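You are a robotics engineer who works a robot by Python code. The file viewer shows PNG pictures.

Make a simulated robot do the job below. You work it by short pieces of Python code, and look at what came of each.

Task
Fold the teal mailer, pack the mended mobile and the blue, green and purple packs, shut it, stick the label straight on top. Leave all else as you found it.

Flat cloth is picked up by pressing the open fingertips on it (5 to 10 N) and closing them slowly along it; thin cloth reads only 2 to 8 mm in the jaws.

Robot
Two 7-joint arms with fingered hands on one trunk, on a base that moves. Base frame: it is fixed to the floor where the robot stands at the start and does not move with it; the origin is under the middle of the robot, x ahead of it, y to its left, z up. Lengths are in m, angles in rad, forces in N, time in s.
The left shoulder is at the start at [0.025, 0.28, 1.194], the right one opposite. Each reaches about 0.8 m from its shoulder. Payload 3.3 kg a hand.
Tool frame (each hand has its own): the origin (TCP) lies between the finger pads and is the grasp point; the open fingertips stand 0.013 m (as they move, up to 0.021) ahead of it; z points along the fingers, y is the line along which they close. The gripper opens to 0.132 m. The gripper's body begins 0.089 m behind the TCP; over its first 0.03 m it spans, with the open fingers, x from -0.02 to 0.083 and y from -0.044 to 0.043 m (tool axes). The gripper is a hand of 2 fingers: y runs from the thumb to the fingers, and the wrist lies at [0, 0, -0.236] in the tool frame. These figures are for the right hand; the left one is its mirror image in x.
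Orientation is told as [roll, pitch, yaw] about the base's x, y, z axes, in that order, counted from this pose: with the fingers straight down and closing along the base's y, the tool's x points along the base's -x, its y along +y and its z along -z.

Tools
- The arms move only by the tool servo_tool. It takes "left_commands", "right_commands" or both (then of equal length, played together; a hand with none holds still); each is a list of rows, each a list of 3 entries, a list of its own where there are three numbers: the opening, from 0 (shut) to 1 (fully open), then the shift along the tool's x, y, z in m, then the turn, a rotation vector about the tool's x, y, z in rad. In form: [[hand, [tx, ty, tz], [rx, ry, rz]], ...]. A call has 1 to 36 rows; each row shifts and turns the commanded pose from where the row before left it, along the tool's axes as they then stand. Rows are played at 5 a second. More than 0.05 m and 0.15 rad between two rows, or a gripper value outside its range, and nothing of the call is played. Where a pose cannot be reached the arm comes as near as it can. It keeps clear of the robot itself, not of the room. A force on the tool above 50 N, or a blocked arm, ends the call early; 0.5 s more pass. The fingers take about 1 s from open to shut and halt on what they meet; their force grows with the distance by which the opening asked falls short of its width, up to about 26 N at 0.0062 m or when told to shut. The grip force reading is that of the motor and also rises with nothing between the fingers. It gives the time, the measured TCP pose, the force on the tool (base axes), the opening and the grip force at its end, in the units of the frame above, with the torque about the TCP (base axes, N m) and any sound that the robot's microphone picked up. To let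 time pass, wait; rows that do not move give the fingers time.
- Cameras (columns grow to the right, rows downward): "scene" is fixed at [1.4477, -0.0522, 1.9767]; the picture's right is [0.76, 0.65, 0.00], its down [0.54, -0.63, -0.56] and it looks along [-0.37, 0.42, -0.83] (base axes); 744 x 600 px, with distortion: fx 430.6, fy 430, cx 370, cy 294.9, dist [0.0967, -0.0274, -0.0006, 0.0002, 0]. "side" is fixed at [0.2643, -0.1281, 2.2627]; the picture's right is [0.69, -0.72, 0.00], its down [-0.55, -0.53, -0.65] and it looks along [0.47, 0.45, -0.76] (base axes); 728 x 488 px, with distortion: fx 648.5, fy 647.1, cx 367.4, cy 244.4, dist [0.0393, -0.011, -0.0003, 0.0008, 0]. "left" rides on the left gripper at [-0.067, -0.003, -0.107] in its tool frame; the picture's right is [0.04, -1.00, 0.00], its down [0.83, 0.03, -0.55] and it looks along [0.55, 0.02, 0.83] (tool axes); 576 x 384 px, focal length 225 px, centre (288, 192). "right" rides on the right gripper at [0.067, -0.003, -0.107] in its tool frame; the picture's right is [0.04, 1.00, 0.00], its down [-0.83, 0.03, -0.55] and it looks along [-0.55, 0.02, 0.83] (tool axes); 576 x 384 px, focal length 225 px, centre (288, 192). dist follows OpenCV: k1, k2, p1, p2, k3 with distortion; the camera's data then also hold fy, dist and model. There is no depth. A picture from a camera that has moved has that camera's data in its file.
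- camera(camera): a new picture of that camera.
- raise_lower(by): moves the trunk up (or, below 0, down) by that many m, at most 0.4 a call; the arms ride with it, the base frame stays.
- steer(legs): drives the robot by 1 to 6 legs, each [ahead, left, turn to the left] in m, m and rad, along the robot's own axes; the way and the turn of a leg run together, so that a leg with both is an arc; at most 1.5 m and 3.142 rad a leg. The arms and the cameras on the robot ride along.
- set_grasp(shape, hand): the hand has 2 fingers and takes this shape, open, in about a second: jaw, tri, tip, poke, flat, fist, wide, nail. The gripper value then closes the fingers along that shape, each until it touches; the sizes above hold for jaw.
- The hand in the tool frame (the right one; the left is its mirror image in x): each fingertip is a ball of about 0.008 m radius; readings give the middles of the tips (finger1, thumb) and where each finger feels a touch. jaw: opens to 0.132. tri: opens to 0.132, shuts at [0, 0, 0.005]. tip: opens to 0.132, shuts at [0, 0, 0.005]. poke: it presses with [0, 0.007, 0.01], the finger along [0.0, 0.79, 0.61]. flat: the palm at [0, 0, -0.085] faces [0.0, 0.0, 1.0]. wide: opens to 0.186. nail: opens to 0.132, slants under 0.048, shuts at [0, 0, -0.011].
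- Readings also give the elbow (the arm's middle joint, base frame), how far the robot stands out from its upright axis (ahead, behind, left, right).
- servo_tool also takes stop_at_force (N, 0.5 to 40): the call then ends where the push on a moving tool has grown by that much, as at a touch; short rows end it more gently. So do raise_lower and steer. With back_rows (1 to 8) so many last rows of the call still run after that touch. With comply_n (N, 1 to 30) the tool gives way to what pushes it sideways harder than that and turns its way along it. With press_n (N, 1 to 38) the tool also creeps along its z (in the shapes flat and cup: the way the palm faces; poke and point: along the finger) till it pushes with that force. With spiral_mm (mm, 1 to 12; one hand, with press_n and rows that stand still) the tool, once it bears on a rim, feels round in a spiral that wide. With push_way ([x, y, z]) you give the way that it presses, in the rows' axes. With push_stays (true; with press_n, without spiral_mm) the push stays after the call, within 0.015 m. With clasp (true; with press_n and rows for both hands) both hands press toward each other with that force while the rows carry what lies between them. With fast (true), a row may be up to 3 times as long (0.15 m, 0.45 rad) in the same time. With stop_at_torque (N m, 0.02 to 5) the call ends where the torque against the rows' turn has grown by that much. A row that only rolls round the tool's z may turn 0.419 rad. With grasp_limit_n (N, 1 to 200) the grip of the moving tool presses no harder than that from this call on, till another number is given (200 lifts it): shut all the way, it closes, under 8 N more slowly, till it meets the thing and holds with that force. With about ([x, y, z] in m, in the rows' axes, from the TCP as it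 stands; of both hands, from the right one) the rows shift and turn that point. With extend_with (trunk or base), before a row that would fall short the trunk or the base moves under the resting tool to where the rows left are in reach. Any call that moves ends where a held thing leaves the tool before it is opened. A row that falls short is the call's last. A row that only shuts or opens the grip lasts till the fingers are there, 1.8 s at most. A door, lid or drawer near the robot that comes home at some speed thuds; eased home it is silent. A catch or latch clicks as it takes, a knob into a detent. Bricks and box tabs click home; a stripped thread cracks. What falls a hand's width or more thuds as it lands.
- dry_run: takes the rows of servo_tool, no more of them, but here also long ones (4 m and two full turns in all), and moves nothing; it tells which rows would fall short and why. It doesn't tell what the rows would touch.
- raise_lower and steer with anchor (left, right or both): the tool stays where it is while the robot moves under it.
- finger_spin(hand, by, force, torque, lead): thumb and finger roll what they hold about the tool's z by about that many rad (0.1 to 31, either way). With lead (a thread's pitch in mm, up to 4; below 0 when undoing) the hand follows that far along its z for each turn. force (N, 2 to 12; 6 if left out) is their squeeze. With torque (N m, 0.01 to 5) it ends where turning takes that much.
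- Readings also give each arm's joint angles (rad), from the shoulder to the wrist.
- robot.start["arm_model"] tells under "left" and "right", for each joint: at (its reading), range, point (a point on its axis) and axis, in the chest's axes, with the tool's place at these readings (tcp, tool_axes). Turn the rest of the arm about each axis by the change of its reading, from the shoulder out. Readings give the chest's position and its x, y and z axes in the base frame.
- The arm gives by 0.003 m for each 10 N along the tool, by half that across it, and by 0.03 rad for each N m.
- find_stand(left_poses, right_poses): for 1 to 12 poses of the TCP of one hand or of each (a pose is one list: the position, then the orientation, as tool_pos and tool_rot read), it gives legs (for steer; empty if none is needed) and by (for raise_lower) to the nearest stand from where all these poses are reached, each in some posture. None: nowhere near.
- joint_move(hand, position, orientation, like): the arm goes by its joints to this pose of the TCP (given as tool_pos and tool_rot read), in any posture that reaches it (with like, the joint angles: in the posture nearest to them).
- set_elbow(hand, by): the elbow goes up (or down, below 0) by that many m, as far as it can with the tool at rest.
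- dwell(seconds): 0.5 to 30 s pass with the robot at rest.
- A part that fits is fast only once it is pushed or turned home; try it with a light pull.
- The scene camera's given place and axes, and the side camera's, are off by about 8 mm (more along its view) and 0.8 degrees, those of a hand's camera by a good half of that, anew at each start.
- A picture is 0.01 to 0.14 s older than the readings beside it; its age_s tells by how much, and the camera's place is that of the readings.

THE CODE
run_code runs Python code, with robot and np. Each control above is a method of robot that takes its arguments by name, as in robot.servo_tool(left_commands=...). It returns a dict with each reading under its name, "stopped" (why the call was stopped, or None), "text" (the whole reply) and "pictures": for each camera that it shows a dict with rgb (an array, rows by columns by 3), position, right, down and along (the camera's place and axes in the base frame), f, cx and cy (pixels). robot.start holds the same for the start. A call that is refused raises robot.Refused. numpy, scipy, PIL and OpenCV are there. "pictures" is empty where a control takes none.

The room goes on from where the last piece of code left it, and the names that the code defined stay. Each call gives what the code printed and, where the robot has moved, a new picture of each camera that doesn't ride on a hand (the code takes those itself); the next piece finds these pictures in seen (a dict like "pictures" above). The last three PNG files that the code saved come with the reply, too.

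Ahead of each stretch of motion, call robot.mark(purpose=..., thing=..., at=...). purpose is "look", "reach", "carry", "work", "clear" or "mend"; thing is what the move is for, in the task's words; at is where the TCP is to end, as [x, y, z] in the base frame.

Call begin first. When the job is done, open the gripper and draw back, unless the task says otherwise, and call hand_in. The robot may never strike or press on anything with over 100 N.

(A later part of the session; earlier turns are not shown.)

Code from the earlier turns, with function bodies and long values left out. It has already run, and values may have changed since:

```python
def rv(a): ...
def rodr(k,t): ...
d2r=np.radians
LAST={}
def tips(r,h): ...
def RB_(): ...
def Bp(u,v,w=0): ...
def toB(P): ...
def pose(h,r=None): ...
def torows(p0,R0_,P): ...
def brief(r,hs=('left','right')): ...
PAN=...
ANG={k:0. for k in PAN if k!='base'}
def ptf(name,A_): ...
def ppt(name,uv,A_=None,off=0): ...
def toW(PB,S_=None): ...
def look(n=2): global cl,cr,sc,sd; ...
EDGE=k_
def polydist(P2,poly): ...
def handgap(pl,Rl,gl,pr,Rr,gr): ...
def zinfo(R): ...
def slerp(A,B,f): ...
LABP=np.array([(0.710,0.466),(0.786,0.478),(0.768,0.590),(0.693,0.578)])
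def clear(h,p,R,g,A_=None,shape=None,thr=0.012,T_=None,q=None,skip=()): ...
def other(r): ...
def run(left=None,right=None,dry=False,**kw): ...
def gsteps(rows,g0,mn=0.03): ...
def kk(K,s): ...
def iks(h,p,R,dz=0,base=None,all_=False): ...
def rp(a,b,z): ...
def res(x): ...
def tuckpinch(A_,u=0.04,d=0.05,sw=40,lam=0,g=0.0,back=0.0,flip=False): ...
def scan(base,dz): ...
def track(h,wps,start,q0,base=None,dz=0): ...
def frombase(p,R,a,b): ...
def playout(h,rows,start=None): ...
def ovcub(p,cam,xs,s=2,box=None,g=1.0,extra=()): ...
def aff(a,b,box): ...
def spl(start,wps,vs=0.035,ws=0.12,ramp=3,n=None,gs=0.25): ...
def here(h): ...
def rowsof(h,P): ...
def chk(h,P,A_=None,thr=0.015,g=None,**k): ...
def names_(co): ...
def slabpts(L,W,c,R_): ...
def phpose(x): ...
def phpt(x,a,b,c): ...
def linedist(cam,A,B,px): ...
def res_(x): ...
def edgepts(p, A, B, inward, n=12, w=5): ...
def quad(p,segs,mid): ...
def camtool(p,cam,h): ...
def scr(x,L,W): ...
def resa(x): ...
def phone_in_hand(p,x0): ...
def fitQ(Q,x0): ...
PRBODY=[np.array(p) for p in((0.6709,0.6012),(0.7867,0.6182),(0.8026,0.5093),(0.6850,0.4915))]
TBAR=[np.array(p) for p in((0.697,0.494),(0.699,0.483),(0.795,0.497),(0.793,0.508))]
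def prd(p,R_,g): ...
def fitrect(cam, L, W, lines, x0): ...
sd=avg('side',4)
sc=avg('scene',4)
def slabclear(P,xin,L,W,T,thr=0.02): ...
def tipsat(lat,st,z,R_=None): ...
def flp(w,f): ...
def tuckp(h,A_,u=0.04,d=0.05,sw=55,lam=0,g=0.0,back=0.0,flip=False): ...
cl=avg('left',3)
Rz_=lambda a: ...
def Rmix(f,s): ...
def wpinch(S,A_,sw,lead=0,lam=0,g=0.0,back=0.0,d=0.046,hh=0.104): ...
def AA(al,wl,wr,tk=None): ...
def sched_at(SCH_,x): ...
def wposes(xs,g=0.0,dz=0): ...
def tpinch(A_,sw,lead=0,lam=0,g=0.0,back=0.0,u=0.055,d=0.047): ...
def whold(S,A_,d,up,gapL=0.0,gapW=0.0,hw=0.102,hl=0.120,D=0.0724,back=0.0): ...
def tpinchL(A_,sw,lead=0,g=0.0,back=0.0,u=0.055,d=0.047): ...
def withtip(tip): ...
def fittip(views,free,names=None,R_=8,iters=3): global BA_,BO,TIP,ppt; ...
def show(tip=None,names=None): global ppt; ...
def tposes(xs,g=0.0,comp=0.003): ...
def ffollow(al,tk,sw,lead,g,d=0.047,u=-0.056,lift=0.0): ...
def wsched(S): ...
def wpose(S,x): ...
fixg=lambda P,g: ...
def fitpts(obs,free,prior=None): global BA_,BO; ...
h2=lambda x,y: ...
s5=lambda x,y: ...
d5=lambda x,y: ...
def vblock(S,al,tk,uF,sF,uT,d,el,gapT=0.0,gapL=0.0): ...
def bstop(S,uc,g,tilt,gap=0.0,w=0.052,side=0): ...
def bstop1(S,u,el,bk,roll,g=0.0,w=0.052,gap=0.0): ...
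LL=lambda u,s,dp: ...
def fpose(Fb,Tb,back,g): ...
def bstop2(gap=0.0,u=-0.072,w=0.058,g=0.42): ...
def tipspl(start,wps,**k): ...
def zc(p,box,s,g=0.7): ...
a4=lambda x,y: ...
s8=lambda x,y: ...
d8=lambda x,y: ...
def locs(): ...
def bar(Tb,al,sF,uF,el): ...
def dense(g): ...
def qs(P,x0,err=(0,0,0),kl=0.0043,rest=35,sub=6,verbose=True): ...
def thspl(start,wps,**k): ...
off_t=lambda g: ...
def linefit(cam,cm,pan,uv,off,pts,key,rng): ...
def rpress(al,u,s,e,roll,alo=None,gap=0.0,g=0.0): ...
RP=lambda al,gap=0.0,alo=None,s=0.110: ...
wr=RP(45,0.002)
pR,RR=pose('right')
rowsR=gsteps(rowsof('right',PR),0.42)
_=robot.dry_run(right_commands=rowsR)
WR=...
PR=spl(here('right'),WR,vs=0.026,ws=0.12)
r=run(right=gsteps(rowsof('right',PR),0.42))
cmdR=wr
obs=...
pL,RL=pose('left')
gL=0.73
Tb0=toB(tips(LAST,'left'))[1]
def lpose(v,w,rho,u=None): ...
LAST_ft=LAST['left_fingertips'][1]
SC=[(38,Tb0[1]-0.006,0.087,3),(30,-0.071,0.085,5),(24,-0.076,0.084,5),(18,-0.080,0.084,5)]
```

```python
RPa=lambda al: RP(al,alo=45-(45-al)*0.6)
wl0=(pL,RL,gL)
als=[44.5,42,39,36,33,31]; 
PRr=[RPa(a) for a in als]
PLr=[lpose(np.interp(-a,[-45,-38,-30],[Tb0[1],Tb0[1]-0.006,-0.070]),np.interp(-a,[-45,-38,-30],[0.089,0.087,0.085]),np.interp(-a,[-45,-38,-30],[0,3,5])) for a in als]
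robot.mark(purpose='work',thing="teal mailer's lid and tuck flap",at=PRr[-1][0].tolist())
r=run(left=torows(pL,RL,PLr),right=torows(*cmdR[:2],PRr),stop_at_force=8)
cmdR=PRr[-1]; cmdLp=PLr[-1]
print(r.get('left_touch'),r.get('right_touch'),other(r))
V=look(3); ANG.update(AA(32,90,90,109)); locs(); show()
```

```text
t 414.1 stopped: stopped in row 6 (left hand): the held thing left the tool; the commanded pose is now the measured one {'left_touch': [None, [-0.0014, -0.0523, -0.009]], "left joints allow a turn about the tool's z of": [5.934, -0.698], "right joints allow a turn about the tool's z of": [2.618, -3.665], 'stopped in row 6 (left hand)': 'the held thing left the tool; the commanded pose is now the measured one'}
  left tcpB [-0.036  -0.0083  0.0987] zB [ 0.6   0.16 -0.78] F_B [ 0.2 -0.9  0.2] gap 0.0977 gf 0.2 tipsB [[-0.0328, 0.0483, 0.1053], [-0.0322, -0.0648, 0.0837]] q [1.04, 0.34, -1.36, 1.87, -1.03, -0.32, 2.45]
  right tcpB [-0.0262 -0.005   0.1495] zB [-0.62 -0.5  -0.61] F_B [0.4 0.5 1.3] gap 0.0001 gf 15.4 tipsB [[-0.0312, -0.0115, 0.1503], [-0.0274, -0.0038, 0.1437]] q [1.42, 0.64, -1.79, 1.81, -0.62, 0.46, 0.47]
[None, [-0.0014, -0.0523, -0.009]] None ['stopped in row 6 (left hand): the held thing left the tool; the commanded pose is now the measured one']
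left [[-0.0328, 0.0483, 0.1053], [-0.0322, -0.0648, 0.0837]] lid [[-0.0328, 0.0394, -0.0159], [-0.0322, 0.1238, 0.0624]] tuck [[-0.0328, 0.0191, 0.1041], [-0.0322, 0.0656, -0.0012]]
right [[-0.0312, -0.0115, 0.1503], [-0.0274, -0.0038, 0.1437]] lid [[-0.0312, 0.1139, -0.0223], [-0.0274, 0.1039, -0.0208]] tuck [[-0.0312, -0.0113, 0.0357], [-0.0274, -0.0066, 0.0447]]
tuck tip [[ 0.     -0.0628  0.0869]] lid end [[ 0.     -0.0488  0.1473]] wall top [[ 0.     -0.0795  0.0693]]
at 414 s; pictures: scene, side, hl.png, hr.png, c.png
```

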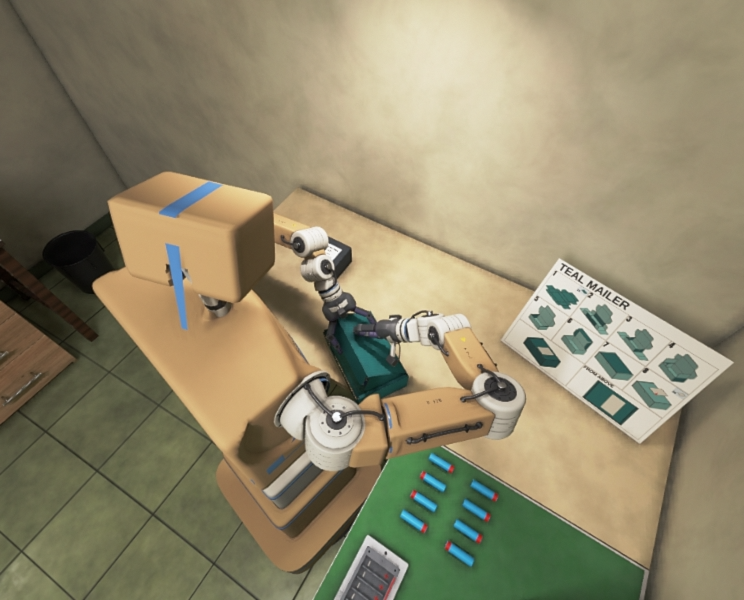

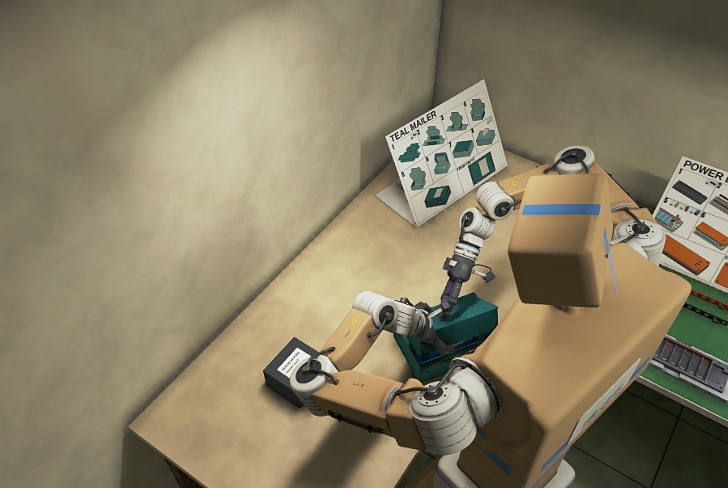

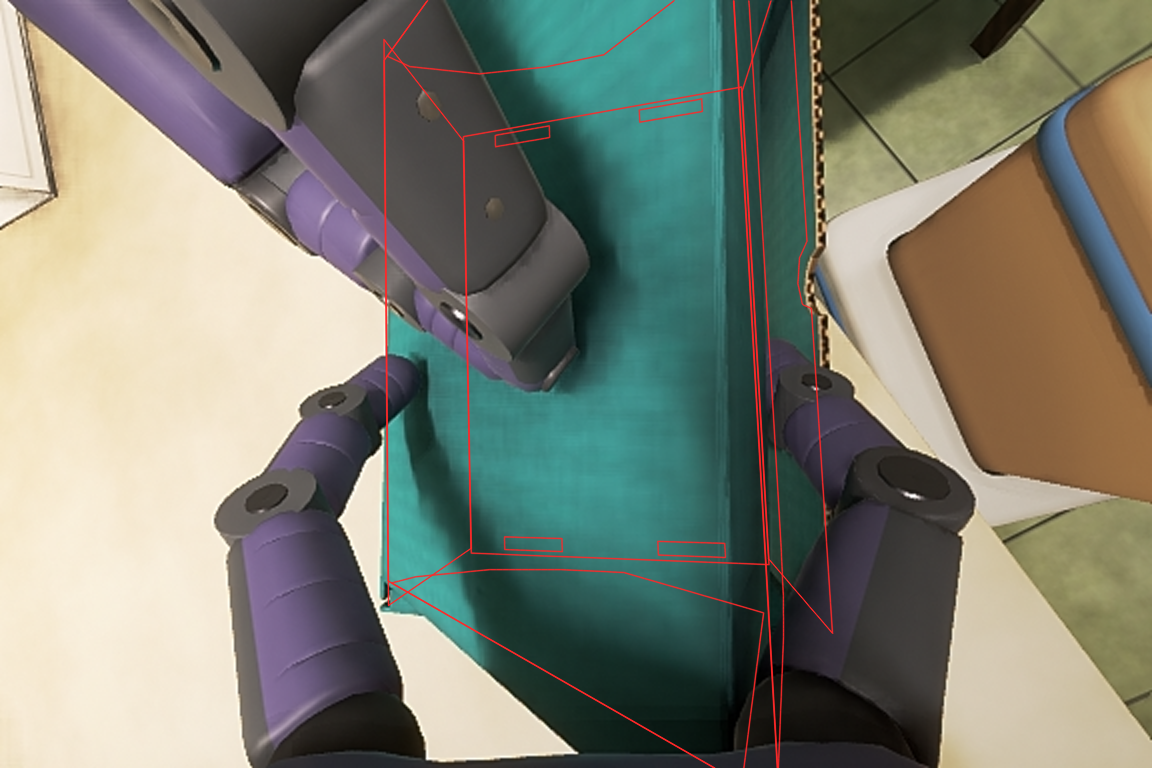

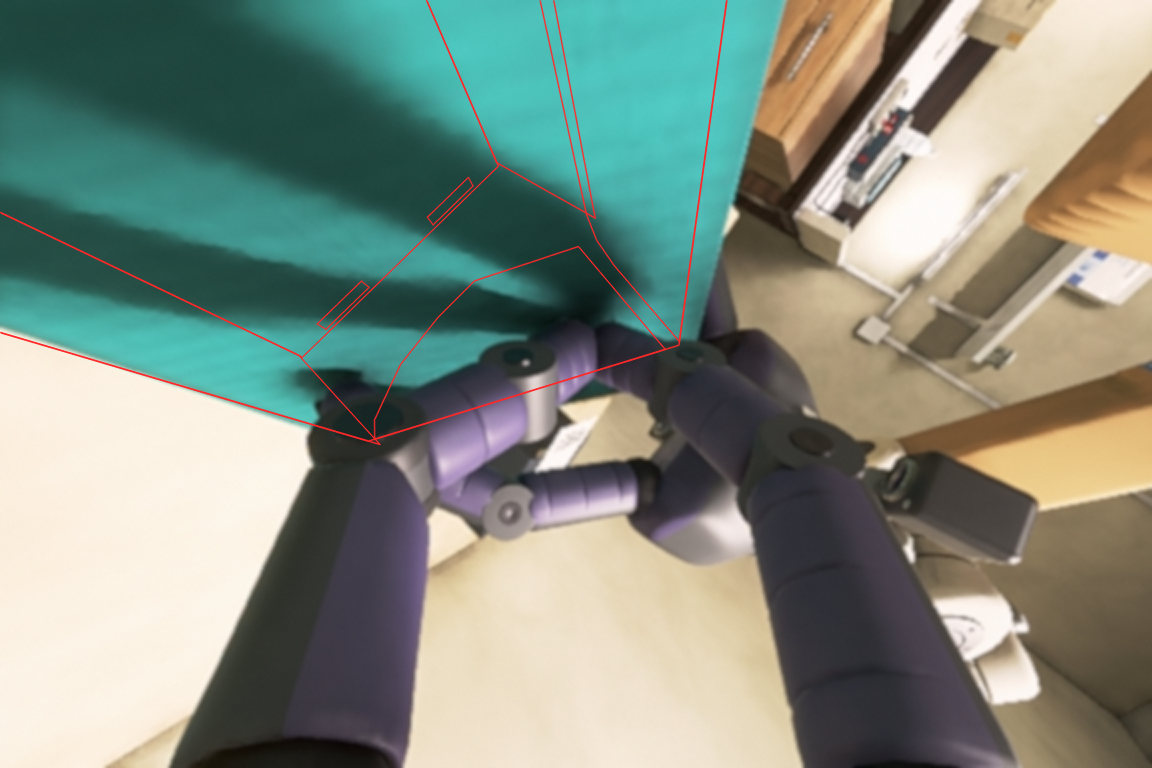

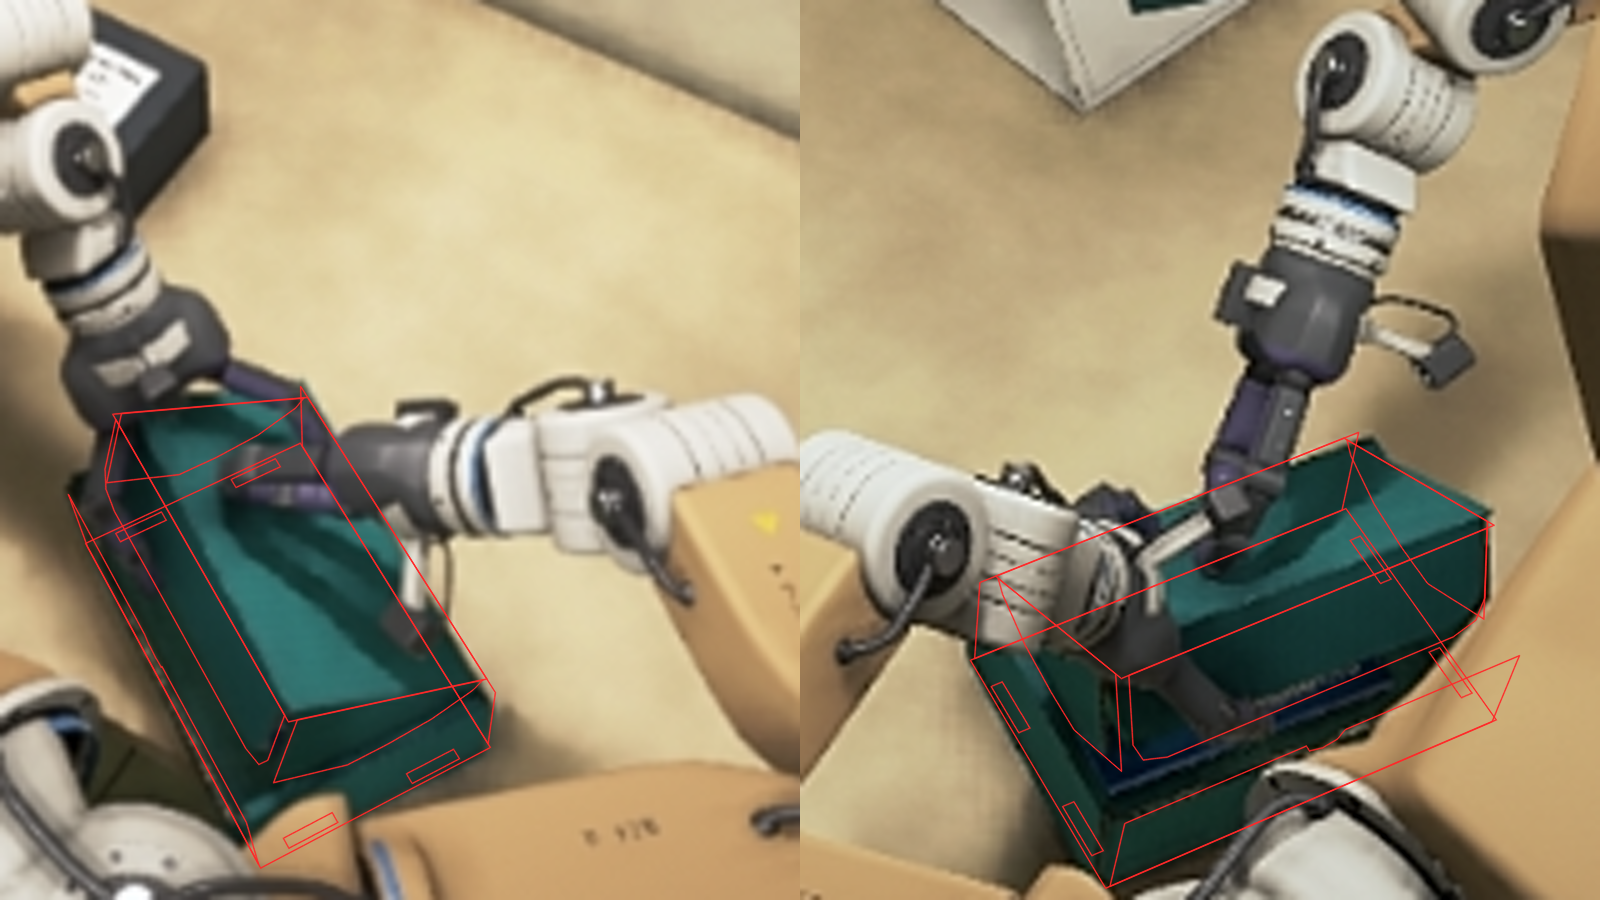

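```python
ANG.update(AA(37,90,90,112))
obs=[(cl,'left','B',(-0.112,0.145),-0.001,h2(381,608),.3),(cl,'left','F',(0.011,-0.1435),-0.0008,h2(819,250),.5),(cl,'left','F',(-0.011,-0.1435),-0.0008,h2(823,318),.5),
(sd,'side','lid',(0.103,0.289),-0.001,d5(1494,512),1),(sd,'side','B',(0.112,0.145),-0.001,d5(1373,435),1),(sd,'side','F',(-0.112,-0.1435),-0.001,d5(1113,823),.5),(sc,'scene','B',(-0.112,0.145),-0.001,s5(303,380),.5),(sc,'scene','lid',(0.103,0.289),-0.001,s5(281,718),1),(sc,'scene','B',(0.112,0.145),-0.001,s5(489,702),.5)]
fitpts(obs,['x','y','yaw','lid']); ANG1=dict(ANG)
print(linefit(cl,'left','lid',[(0.03,0.289),(-0.05,0.289)],-0.0008,[h2(718,50),h2(724,420)],'lid',ANG['lid']+np.arange(-2,3,1.)))
print(linefit(cl,'left','F',[(0.09,-0.1435),(-0.05,-0.1435)],-0.0008,[h2(816,20),h2(825,360)],'F',ANG['F']+np.arange(-2,3,2.)))
print(linefit(cl,'left','tuck',[(0.05,0.351),(-0.05,0.351)],-0.0017,[h2(760,100),h2(766,340)],'tuck',np.arange(100,121,4.)))
locs(); p,R_=pose('left'); print('touch B',toB(p+np.array(r['left_touch'][1])@R_.T).round(4))
C4=toW([(-.116,-.076,0),(.116,-.076,0),(.116,.076,0),(-.116,.076,0),(0,0,0)]); print('in from the edge',(C4[:,1]-np.polyval(EDGE,C4[:,0])).round(3))
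show()
```

```text
[[0.1, -1.6], [0.3, -0.1], [-0.3, -0.1], [-0.0, 1.2], [-1.0, 0.7], [0.4, 0.1], [0.3, 0.7], [0.6, -1.2], [-0.1, -0.1]]
[1.0744 0.3582 0.821 ] -23.0 {'lid': np.float64(53.8)} alpha 35.6
[(np.float64(51.8), [3.5, 4.4]), (np.float64(52.8), [-1.3, -0.6]), (np.float64(53.8), [-5.7, -5.2]), (np.float64(54.8), [-9.8, -9.5]), (np.float64(55.8), [-13.5, -13.4])]
[(np.float64(83.4), [-3.2, -2.9]), (np.float64(85.4), [0.7, 1.1]), (np.float64(87.4), [4.6, 5.2])]
[(np.float64(100.0), [-29.6, -29.4]), (np.float64(104.0), [-20.5, -20.1]), (np.float64(108.0), [-11.6, -11.0]), (np.float64(112.0), [-3.1, -2.2]), (np.float64(116.0), [5.2, 6.3]), (np.float64(120.0), [13.3, 14.7])]
left [[-0.0344, 0.0497, 0.1053], [-0.0294, -0.0633, 0.0837]] lid [[-0.0344, 0.0392, -0.0142], [-0.0294, 0.1184, 0.0692]] tuck [[-0.0344, 0.0261, 0.1025], [-0.0294, 0.0737, -0.0022]]
right [[-0.0306, -0.01, 0.1503], [-0.027, -0.0022, 0.1437]] lid [[-0.0306, 0.1139, -0.016], [-0.027, 0.1037, -0.0152]] tuck [[-0.0306, -0.0035, 0.0339], [-0.027, 0.001, 0.0431]]
tuck tip [[ 0.     -0.0584  0.0946]] lid end [[ 0.     -0.0438  0.1548]] wall top [[ 0.     -0.0795  0.0693]]
touch B [-0.0374 -0.0599  0.0961]
in from the edge [ 0.088 -0.038  0.092  0.218  0.09 ]
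at 414 s; pictures: hl.png, hr.png, c.png
```

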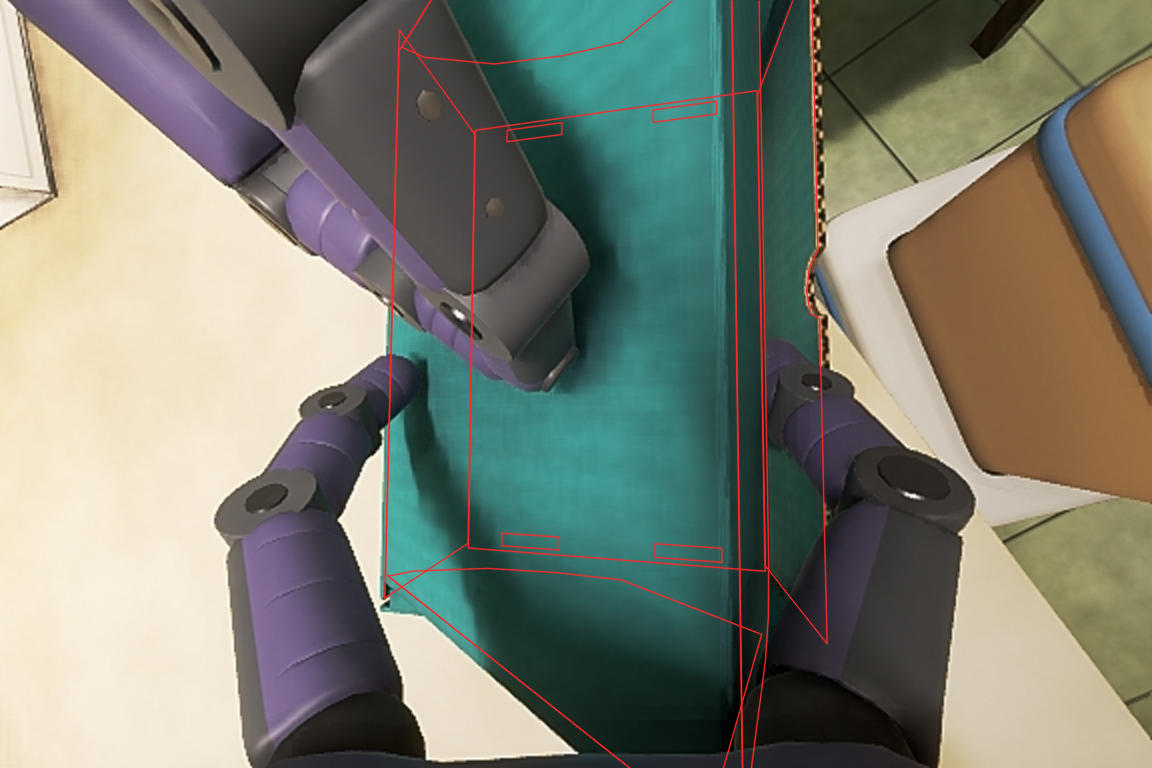

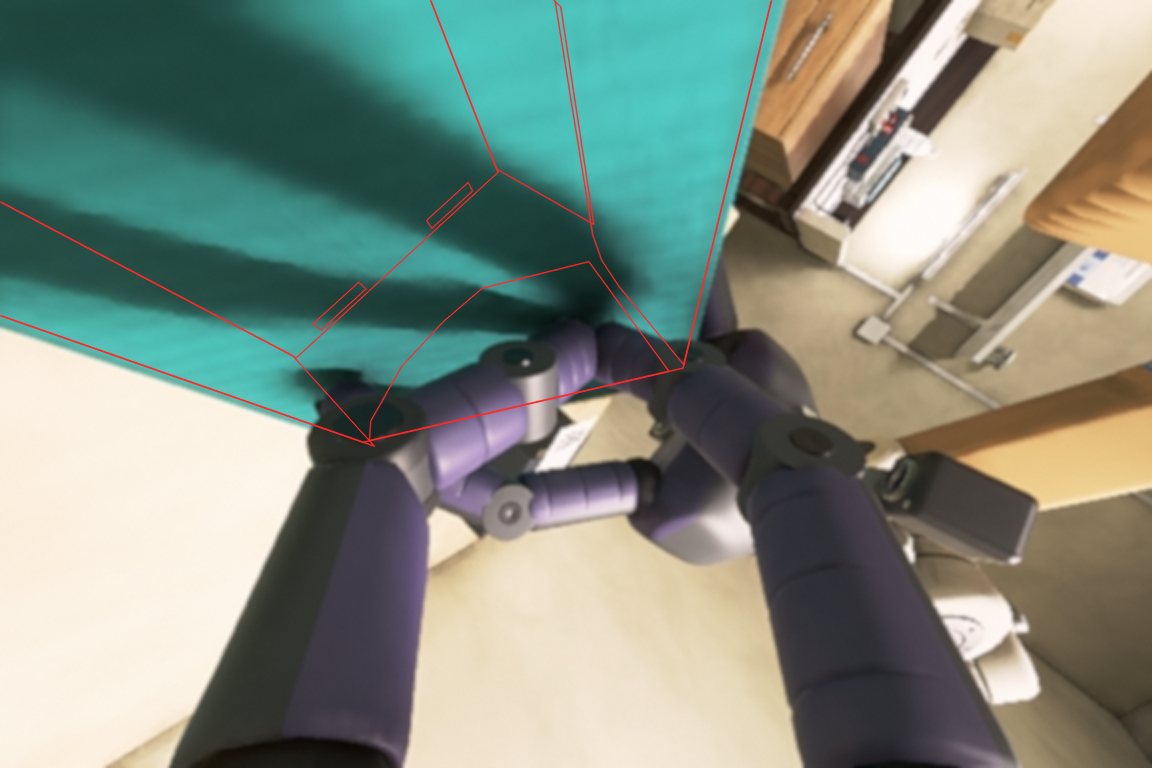

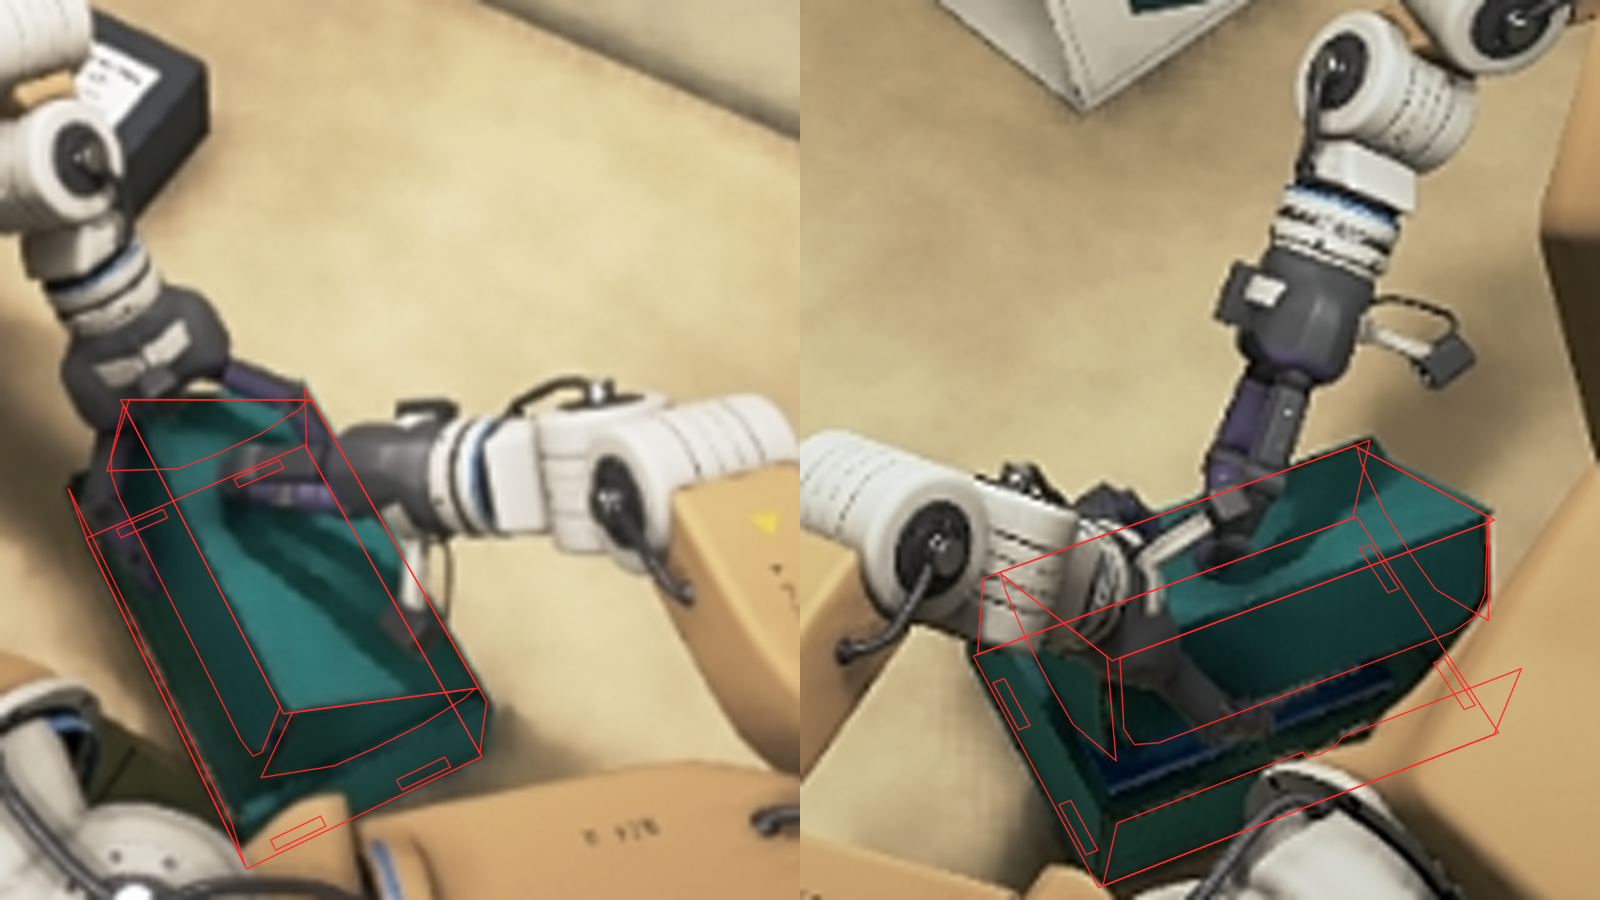

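```python
pL,RL=pose('left'); Tb0=toB(tips(LAST,'left'))[1]; LAST_ft=LAST['left_fingertips'][1]
als=[35,32,29,26,23,20,17,15]
PRr=[RPa(a) for a in als]
PLr=[lpose(np.interp(-a,[-37,-30,-24,-15],[Tb0[1],-0.070,-0.074,-0.078]),np.interp(-a,[-37,-30],[Tb0[2],0.0845]),np.interp(-a,[-37,-30],[0,2])) for a in als]
pR,RR=pose('right'); w0=RPa(37); rowsR=torows(*w0[:2],PRr)
pe,Re=pR,RR
for x in rowsR: pe=pe+Re@np.array(x[1]); Re=Re@rv(np.array(x[2]))
print(toB(pe).round(4),toB(PRr[-1][0]).round(4),handgap(*PLr[-1],pe,Re,0))
robot.mark(purpose='work',thing="teal mailer's lid and tuck flap",at=pe.tolist())
r=run(left=torows(pL,RL,PLr),right=rowsR,stop_at_force=9)
print(r.get('left_touch'),r.get('right_touch'),other(r))
V=look(3); ANG.update(AA(17,90,90,98)); locs(); show()
```

```text
[-0.0253 -0.0255  0.115 ] [-0.0269 -0.0278  0.1156] ('ftip', 't1', 22)
t 416.4 stopped: None {'left_touch': [None, [0.0015, -0.0512, 0.0074]], "left joints allow a turn about the tool's z of": [5.76, -0.524], "right joints allow a turn about the tool's z of": [2.618, -3.491]}
  left tcpB [-0.0348 -0.0218  0.1003] zB [ 0.6   0.21 -0.77] F_B [-0.1 -1.8 -0.7] gap 0.0973 gf 0.0 tipsB [[-0.0338, 0.0346, 0.1086], [-0.0288, -0.0776, 0.0836]] q [1.02, 0.37, -1.36, 1.96, -1.02, -0.39, 2.47]
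  right tcpB [-0.026  -0.0256  0.1164] zB [-0.61 -0.37 -0.7 ] F_B [-1.2  1.6  3.9] gap 0.0001 gf 15.8 tipsB [[-0.0308, -0.0323, 0.1157], [-0.0285, -0.0237, 0.1109]] q [1.38, 0.65, -1.83, 2.01, -0.59, 0.08, 0.39]
[None, [0.0015, -0.0512, 0.0074]] None []
left [[-0.0338, 0.0346, 0.1086], [-0.0288, -0.0776, 0.0836]] lid [[-0.0338, 0.048, -0.0246], [-0.0288, 0.148, 0.032]] tuck [[-0.0338, -0.011, 0.0985], [-0.0288, 0.0312, -0.0084]]
right [[-0.0308, -0.0323, 0.1157], [-0.0285, -0.0237, 0.1109]] lid [[-0.0308, 0.1141, -0.0119], [-0.0285, 0.1044, -0.0098]] tuck [[-0.0308, -0.0076, 0.0313], [-0.0285, -0.0042, 0.0406]]
tuck tip [[ 0.     -0.0741  0.0519]] lid end [[ 0.     -0.0644  0.1131]] wall top [[ 0.     -0.0795  0.0693]]
at 416 s; pictures: scene, side, hl.png, hr.png, c.png
```

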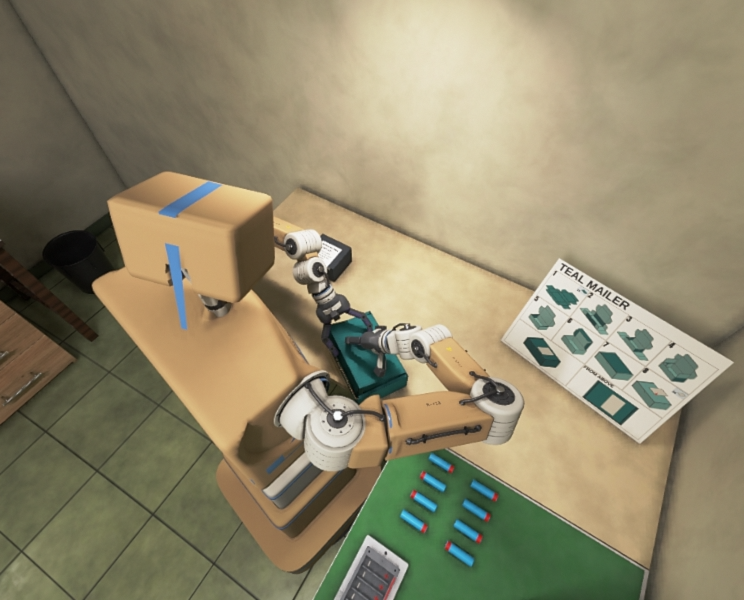

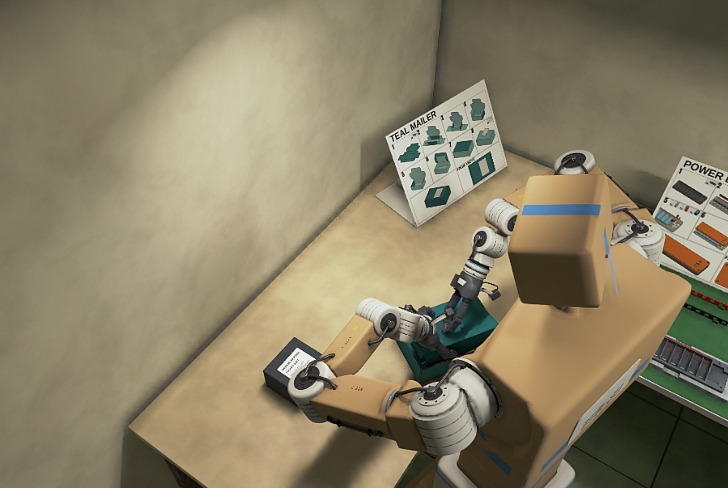

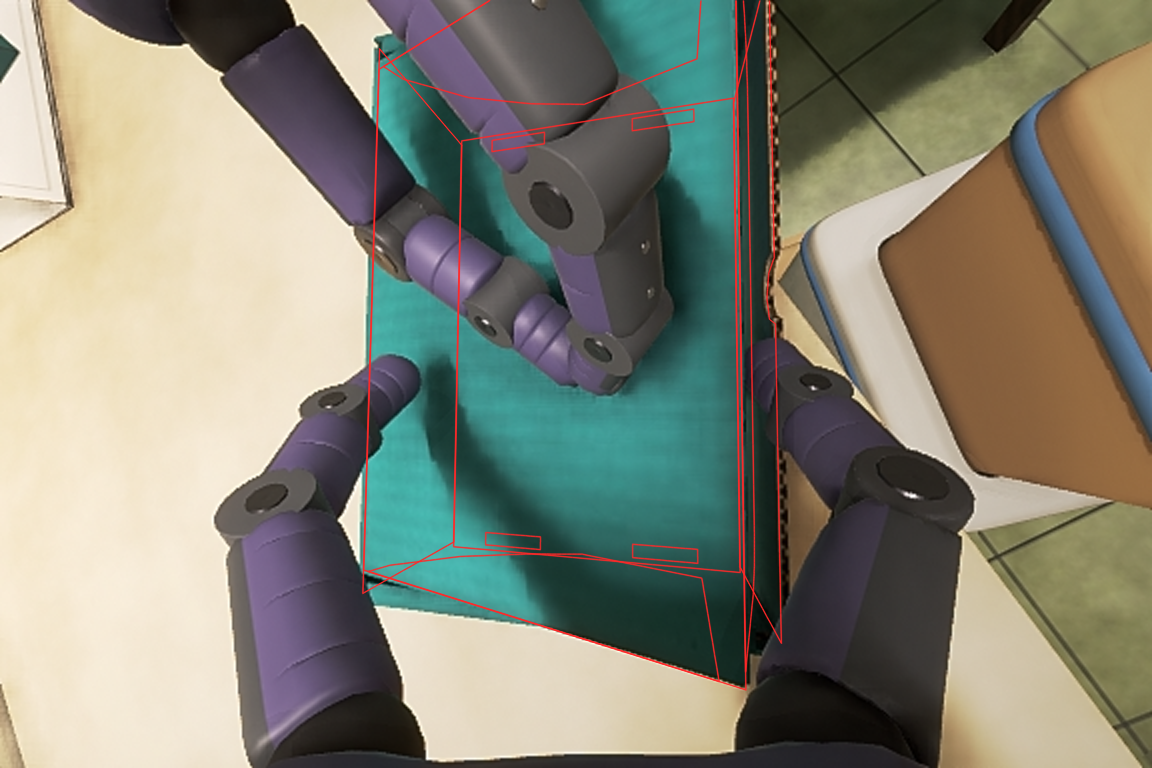

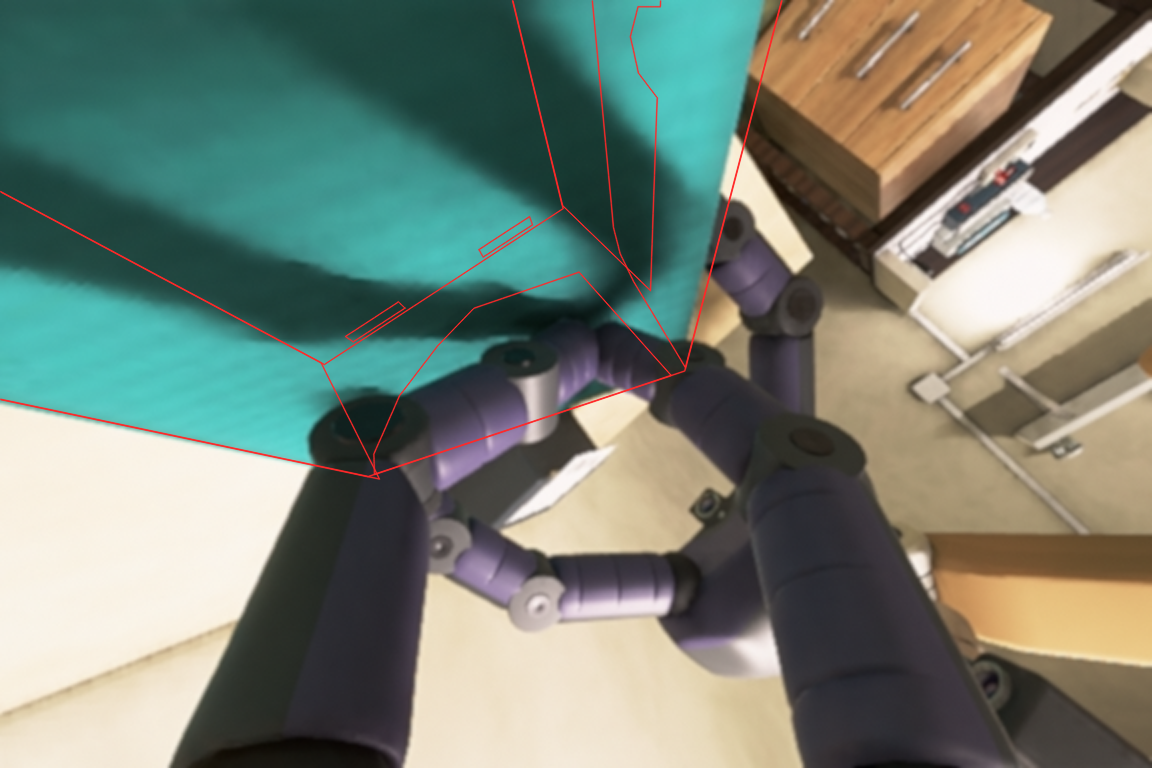

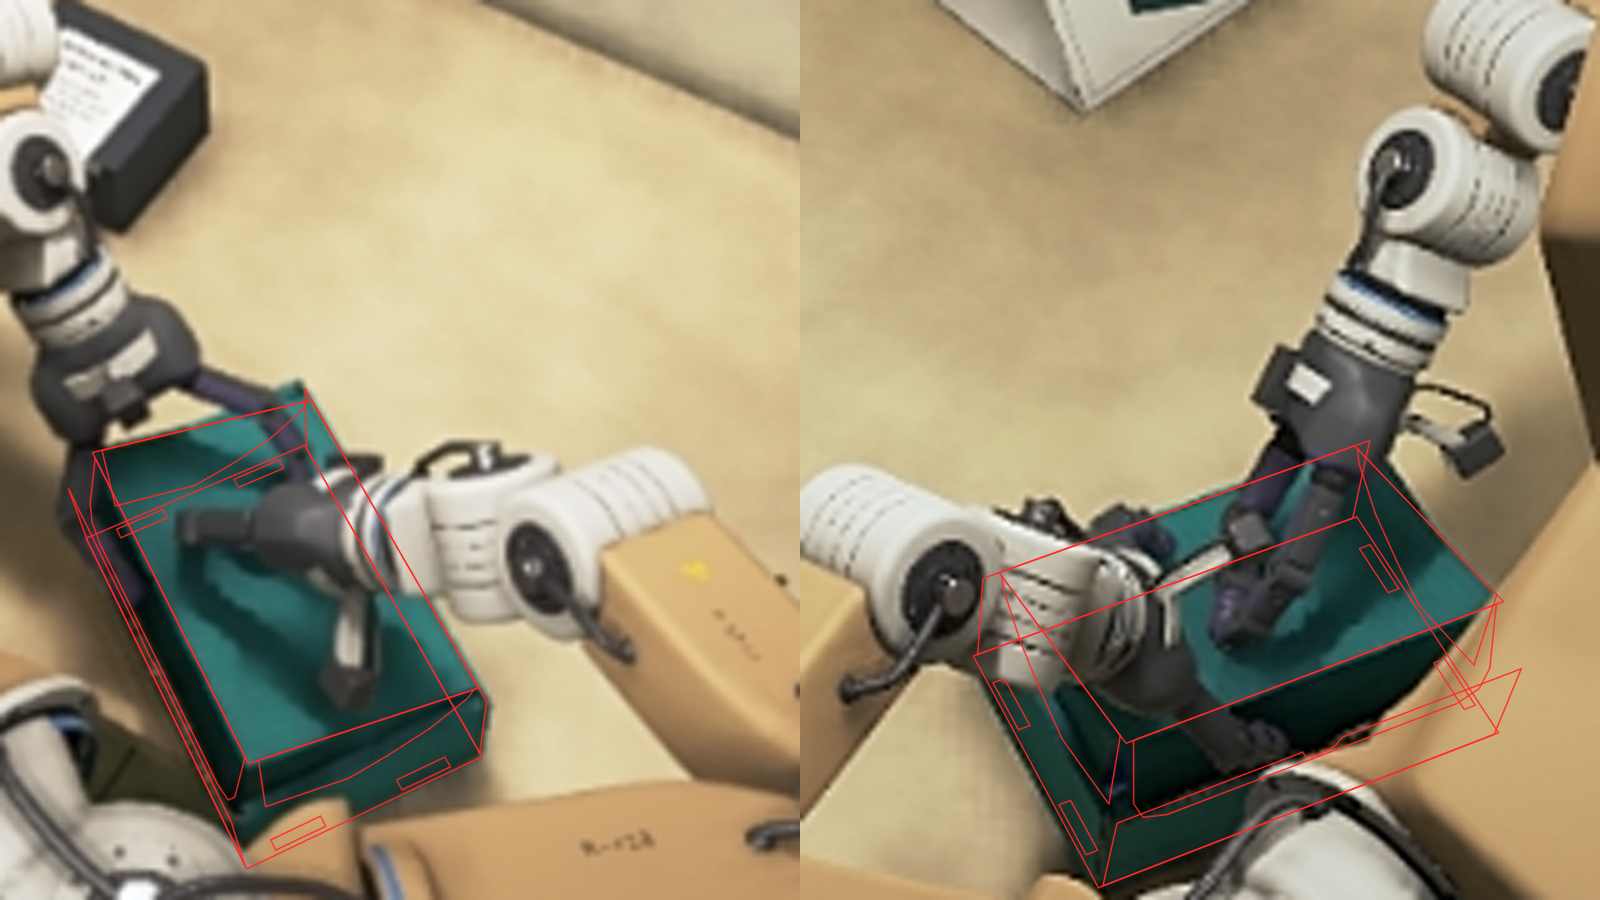

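```python
print(LABP,PRBODY,TBAR,EDGE)
def labframe(P4):
    P4=np.array(P4); ey=((P4[3]-P4[0])+(P4[2]-P4[1])); ey/=np.linalg.norm(ey); return np.r_[(P4[0]+P4[1])/2,0.896],np.c_[[ey[1],-ey[0],0],[ey[0],ey[1],0],[0,0,1.]]
LO,LR=labframe(LABP); print(LO,np.degrees(np.arctan2(LR[1,1],LR[0,1])))
def lpinch(o,Rl,psi,x=0.0,y=0.012,g=0.0,back=0.0,flip=False):
    z=np.array([np.sin(d2r(psi)),np.cos(d2r(psi)),0]); yy=np.array([0,0,-1. if flip else 1.]); R_=Rl@np.c_[np.cross(yy,z),yy,z]
    return o+Rl@np.array([x,y,0])-R_[:,2]*(0.005+back),R_,g
def placed(bo,yaw,beta,vfar=0.058,u=0.0,h=0.0):
    Rb=rodr(np.array([0,0,1.]),d2r(yaw)); Rl=Rb@rodr(np.array([1.,0,0]),-d2r(beta)); far=np.array(bo)+Rb@np.array([u,vfar,0.073+h])
    return far-Rl[:,1]*0.113,Rl
for psi in(0,20,35):
    w=lpinch(LO,LR,psi); print('psi',psi,'printer',iks('left',w[0],w[1]),prd(*w))
    for bo,yaw in(((1.0744,0.3582,0.821),-23),((1.095,0.41,0.821),-14),((1.10,0.43,0.821),-23),((1.10,0.43,0.821),-35)):
        w=lpinch(*placed(bo,yaw,21),psi); print('    ',bo,yaw,iks('left',w[0],w[1]),'wrist',(w[0]-w[1][:,2]*0.236).round(2))
```

```text
[[0.71  0.466]
 [0.786 0.478]
 [0.768 0.59 ]
 [0.693 0.578]] [array([0.6709, 0.6012]), array([0.7867, 0.6182]), array([0.8026, 0.5093]), array([0.685 , 0.4915])] [array([0.697, 0.494]), array([0.699, 0.483]), array([0.795, 0.497]), array([0.793, 0.508])] [0.1657 0.0905]
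[0.748 0.472 0.896] 98.88065915052026
psi 0 printer ('m0.54', [-0.31, 0.16, -0.65, 1.64, 0.93, 0.22, 0.18]) ('ftip', -1, 'ttip', 8, -2)
     (1.0744, 0.3582, 0.821) -23 ('m0.29', [-0.4, -0.12, -1.31, 1.84, 1.03, -0.15, -0.46]) wrist [0.97 0.12 1.02]
     (1.095, 0.41, 0.821) -14 ('m0.07', [0.98, -0.33, -2.13, 1.66, -0.29, -1.94, 2.3]) wrist [1.03 0.16 1.02]
     (1.1, 0.43, 0.821) -23 ('m0.22', [-0.1, -0.18, -1.32, 1.68, 1.09, -0.37, -0.32]) wrist [1.   0.19 1.02]
     (1.1, 0.43, 0.821) -35 ('m0.48', [0.13, 0.07, -1.45, 1.85, 0.99, -0.59, -0.12]) wrist [0.95 0.22 1.02]
psi 20 printer ('m0.60', [-0.23, 0.58, -0.85, 1.69, 0.87, 0.19, 0.48]) ('ftip', -1, 'ttip', 8, -2)
     (1.0744, 0.3582, 0.821) -23 ('m0.46', [-0.04, 0.26, -1.48, 2.05, 0.87, -0.47, -0.06]) wrist [0.9  0.16 1.01]
     (1.095, 0.41, 0.821) -14 ('m0.44', [0.01, 0.04, -1.43, 1.85, 0.97, -0.49, -0.07]) wrist [0.96 0.19 1.01]
     (1.1, 0.43, 0.821) -23 ('m0.60', [0.14, 0.19, -1.36, 1.91, 0.67, -0.59, 0.16]) wrist [0.93 0.23 1.01]
     (1.1, 0.43, 0.821) -35 ('m0.56', [-0.07, 0.17, -0.79, 1.96, -0.13, -0.54, 0.23]) wrist [0.89 0.27 1.01]
psi 35 printer ('m0.66', [-0.43, 0.26, 0.09, 1.68, -0.36, 0.4, 0.15]) ('ftip', -1, 'ttip', 8, -2)
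     (1.0744, 0.3582, 0.821) -23 ('m0.44', [0.45, 0.47, -1.82, 2.08, 0.72, -0.48, 0.5]) wrist [0.86 0.21 1.  ]
     (1.095, 0.41, 0.821) -14 ('m0.57', [0.53, 0.29, -1.85, 1.92, 0.9, -0.6, 0.55]) wrist [0.91 0.23 1.  ]
     (1.1, 0.43, 0.821) -23 ('m0.60', [0.47, 0.42, -1.52, 1.91, 0.35, -0.46, 0.71]) wrist [0.89 0.28 1.  ]
     (1.1, 0.43, 0.821) -35 ('m0.67', [0.23, 0.37, -0.89, 1.85, -0.39, -0.28, 0.66]) wrist [0.86 0.33 1.  ]
at 416 s; pictures: none, as the robot has not moved
```

```python
ANG1['B']=90.5
pL,RL=pose('left'); Tb0=toB(tips(LAST,'left'))[1]; LAST_ft=LAST['left_fingertips'][1]
RPb=lambda al: RP(al,alo=27-(15-al)*0.35)
als=[14,11.5,8.5,5.5,2.5,0,-2,-3]
PRr=[RPb(a) for a in als]; w0=RPb(15)
PLr=spl((pL,RL,gL),[lpose(-0.090,0.083,0),lpose(-0.098,0.072,1)],vs=0.005,ramp=2,n=len(als))
print(len(PLr),clear('right',*PRr[-1],AA(-2,90,90,88),thr=0.008),handgap(*PLr[-1],*PRr[-1]),handgap(*PLr[4],*PRr[4]),clear('left',*PLr[-1],AA(0,90,90,88),thr=0.012))
track('right',PRr,pose('right'),LAST['right_joint angles']); track('left',PLr,pose('left'),LAST['left_joint angles'])
robot.mark(purpose='work',thing="teal mailer's lid",at=PRr[-1][0].tolist())
r=run(left=torows(pL,RL,fixg(PLr,gL)),right=torows(*w0[:2],PRr),stop_at_force=10)
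print(r.get('left_touch'),r.get('right_touch'),other(r))
V=look(3); ANG.update(AA(0,90,90,88)); locs(); show()
```

```text
8 {'ftip-lid': 6, 'ttip-lid': -2, 't0-lid': -1, 't1-lid': 2} ('ftip', 't1', 17) ('ftip', 't1', 18) {'ttip-F': 6, 't0-F': 9}
maxerr 0.0 minmargin 0.49 end [1.21, 0.62, -1.74, 2.03, -0.64, -0.14, 0.31] maxstep 0.03
maxerr 0.0 minmargin 0.48 end [1.09, 0.43, -1.56, 2.04, -0.83, -0.41, 2.48] maxstep 0.04
t 418.9 stopped: None {"left joints allow a turn about the tool's z of": [5.76, -0.524], "right joints allow a turn about the tool's z of": [2.793, -3.491]}
  left tcpB [-0.0347 -0.0406  0.088 ] zB [ 0.6   0.22 -0.77] F_B [-0.4 -0.3 -0.4] gap 0.097 gf 0.1 tipsB [[-0.0337, 0.0156, 0.0973], [-0.0297, -0.095, 0.0698]] q [0.96, 0.41, -1.38, 2.03, -0.98, -0.46, 2.44]
  right tcpB [-0.0257 -0.0323  0.0843] zB [-0.61 -0.29 -0.73] F_B [1.6 1.1 5.1] gap 0.0001 gf 16.7 tipsB [[-0.0305, -0.0388, 0.0829], [-0.0282, -0.0297, 0.079]] q [1.3, 0.62, -1.87, 2.04, -0.55, -0.1, 0.29]
None None []
left [[-0.0337, 0.0156, 0.0973], [-0.0297, -0.095, 0.0698]] lid [[-0.0337, 0.0578, -0.0263], [-0.0297, 0.1683, 0.0012]] tuck [[-0.0337, -0.0293, 0.0852], [-0.0297, 0.0021, -0.0243]]
right [[-0.0305, -0.0388, 0.0829], [-0.0282, -0.0297, 0.079]] lid [[-0.0305, 0.1122, -0.0119], [-0.0282, 0.1031, -0.008]] tuck [[-0.0305, -0.013, 0.0314], [-0.0282, -0.0095, 0.0406]]
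tuck tip [[ 0.     -0.0728  0.009 ]] lid end [[ 0.     -0.0706  0.071 ]] wall top [[ 0.     -0.0795  0.0693]]
at 419 s; pictures: scene, side, hl.png, hr.png, c.png
```

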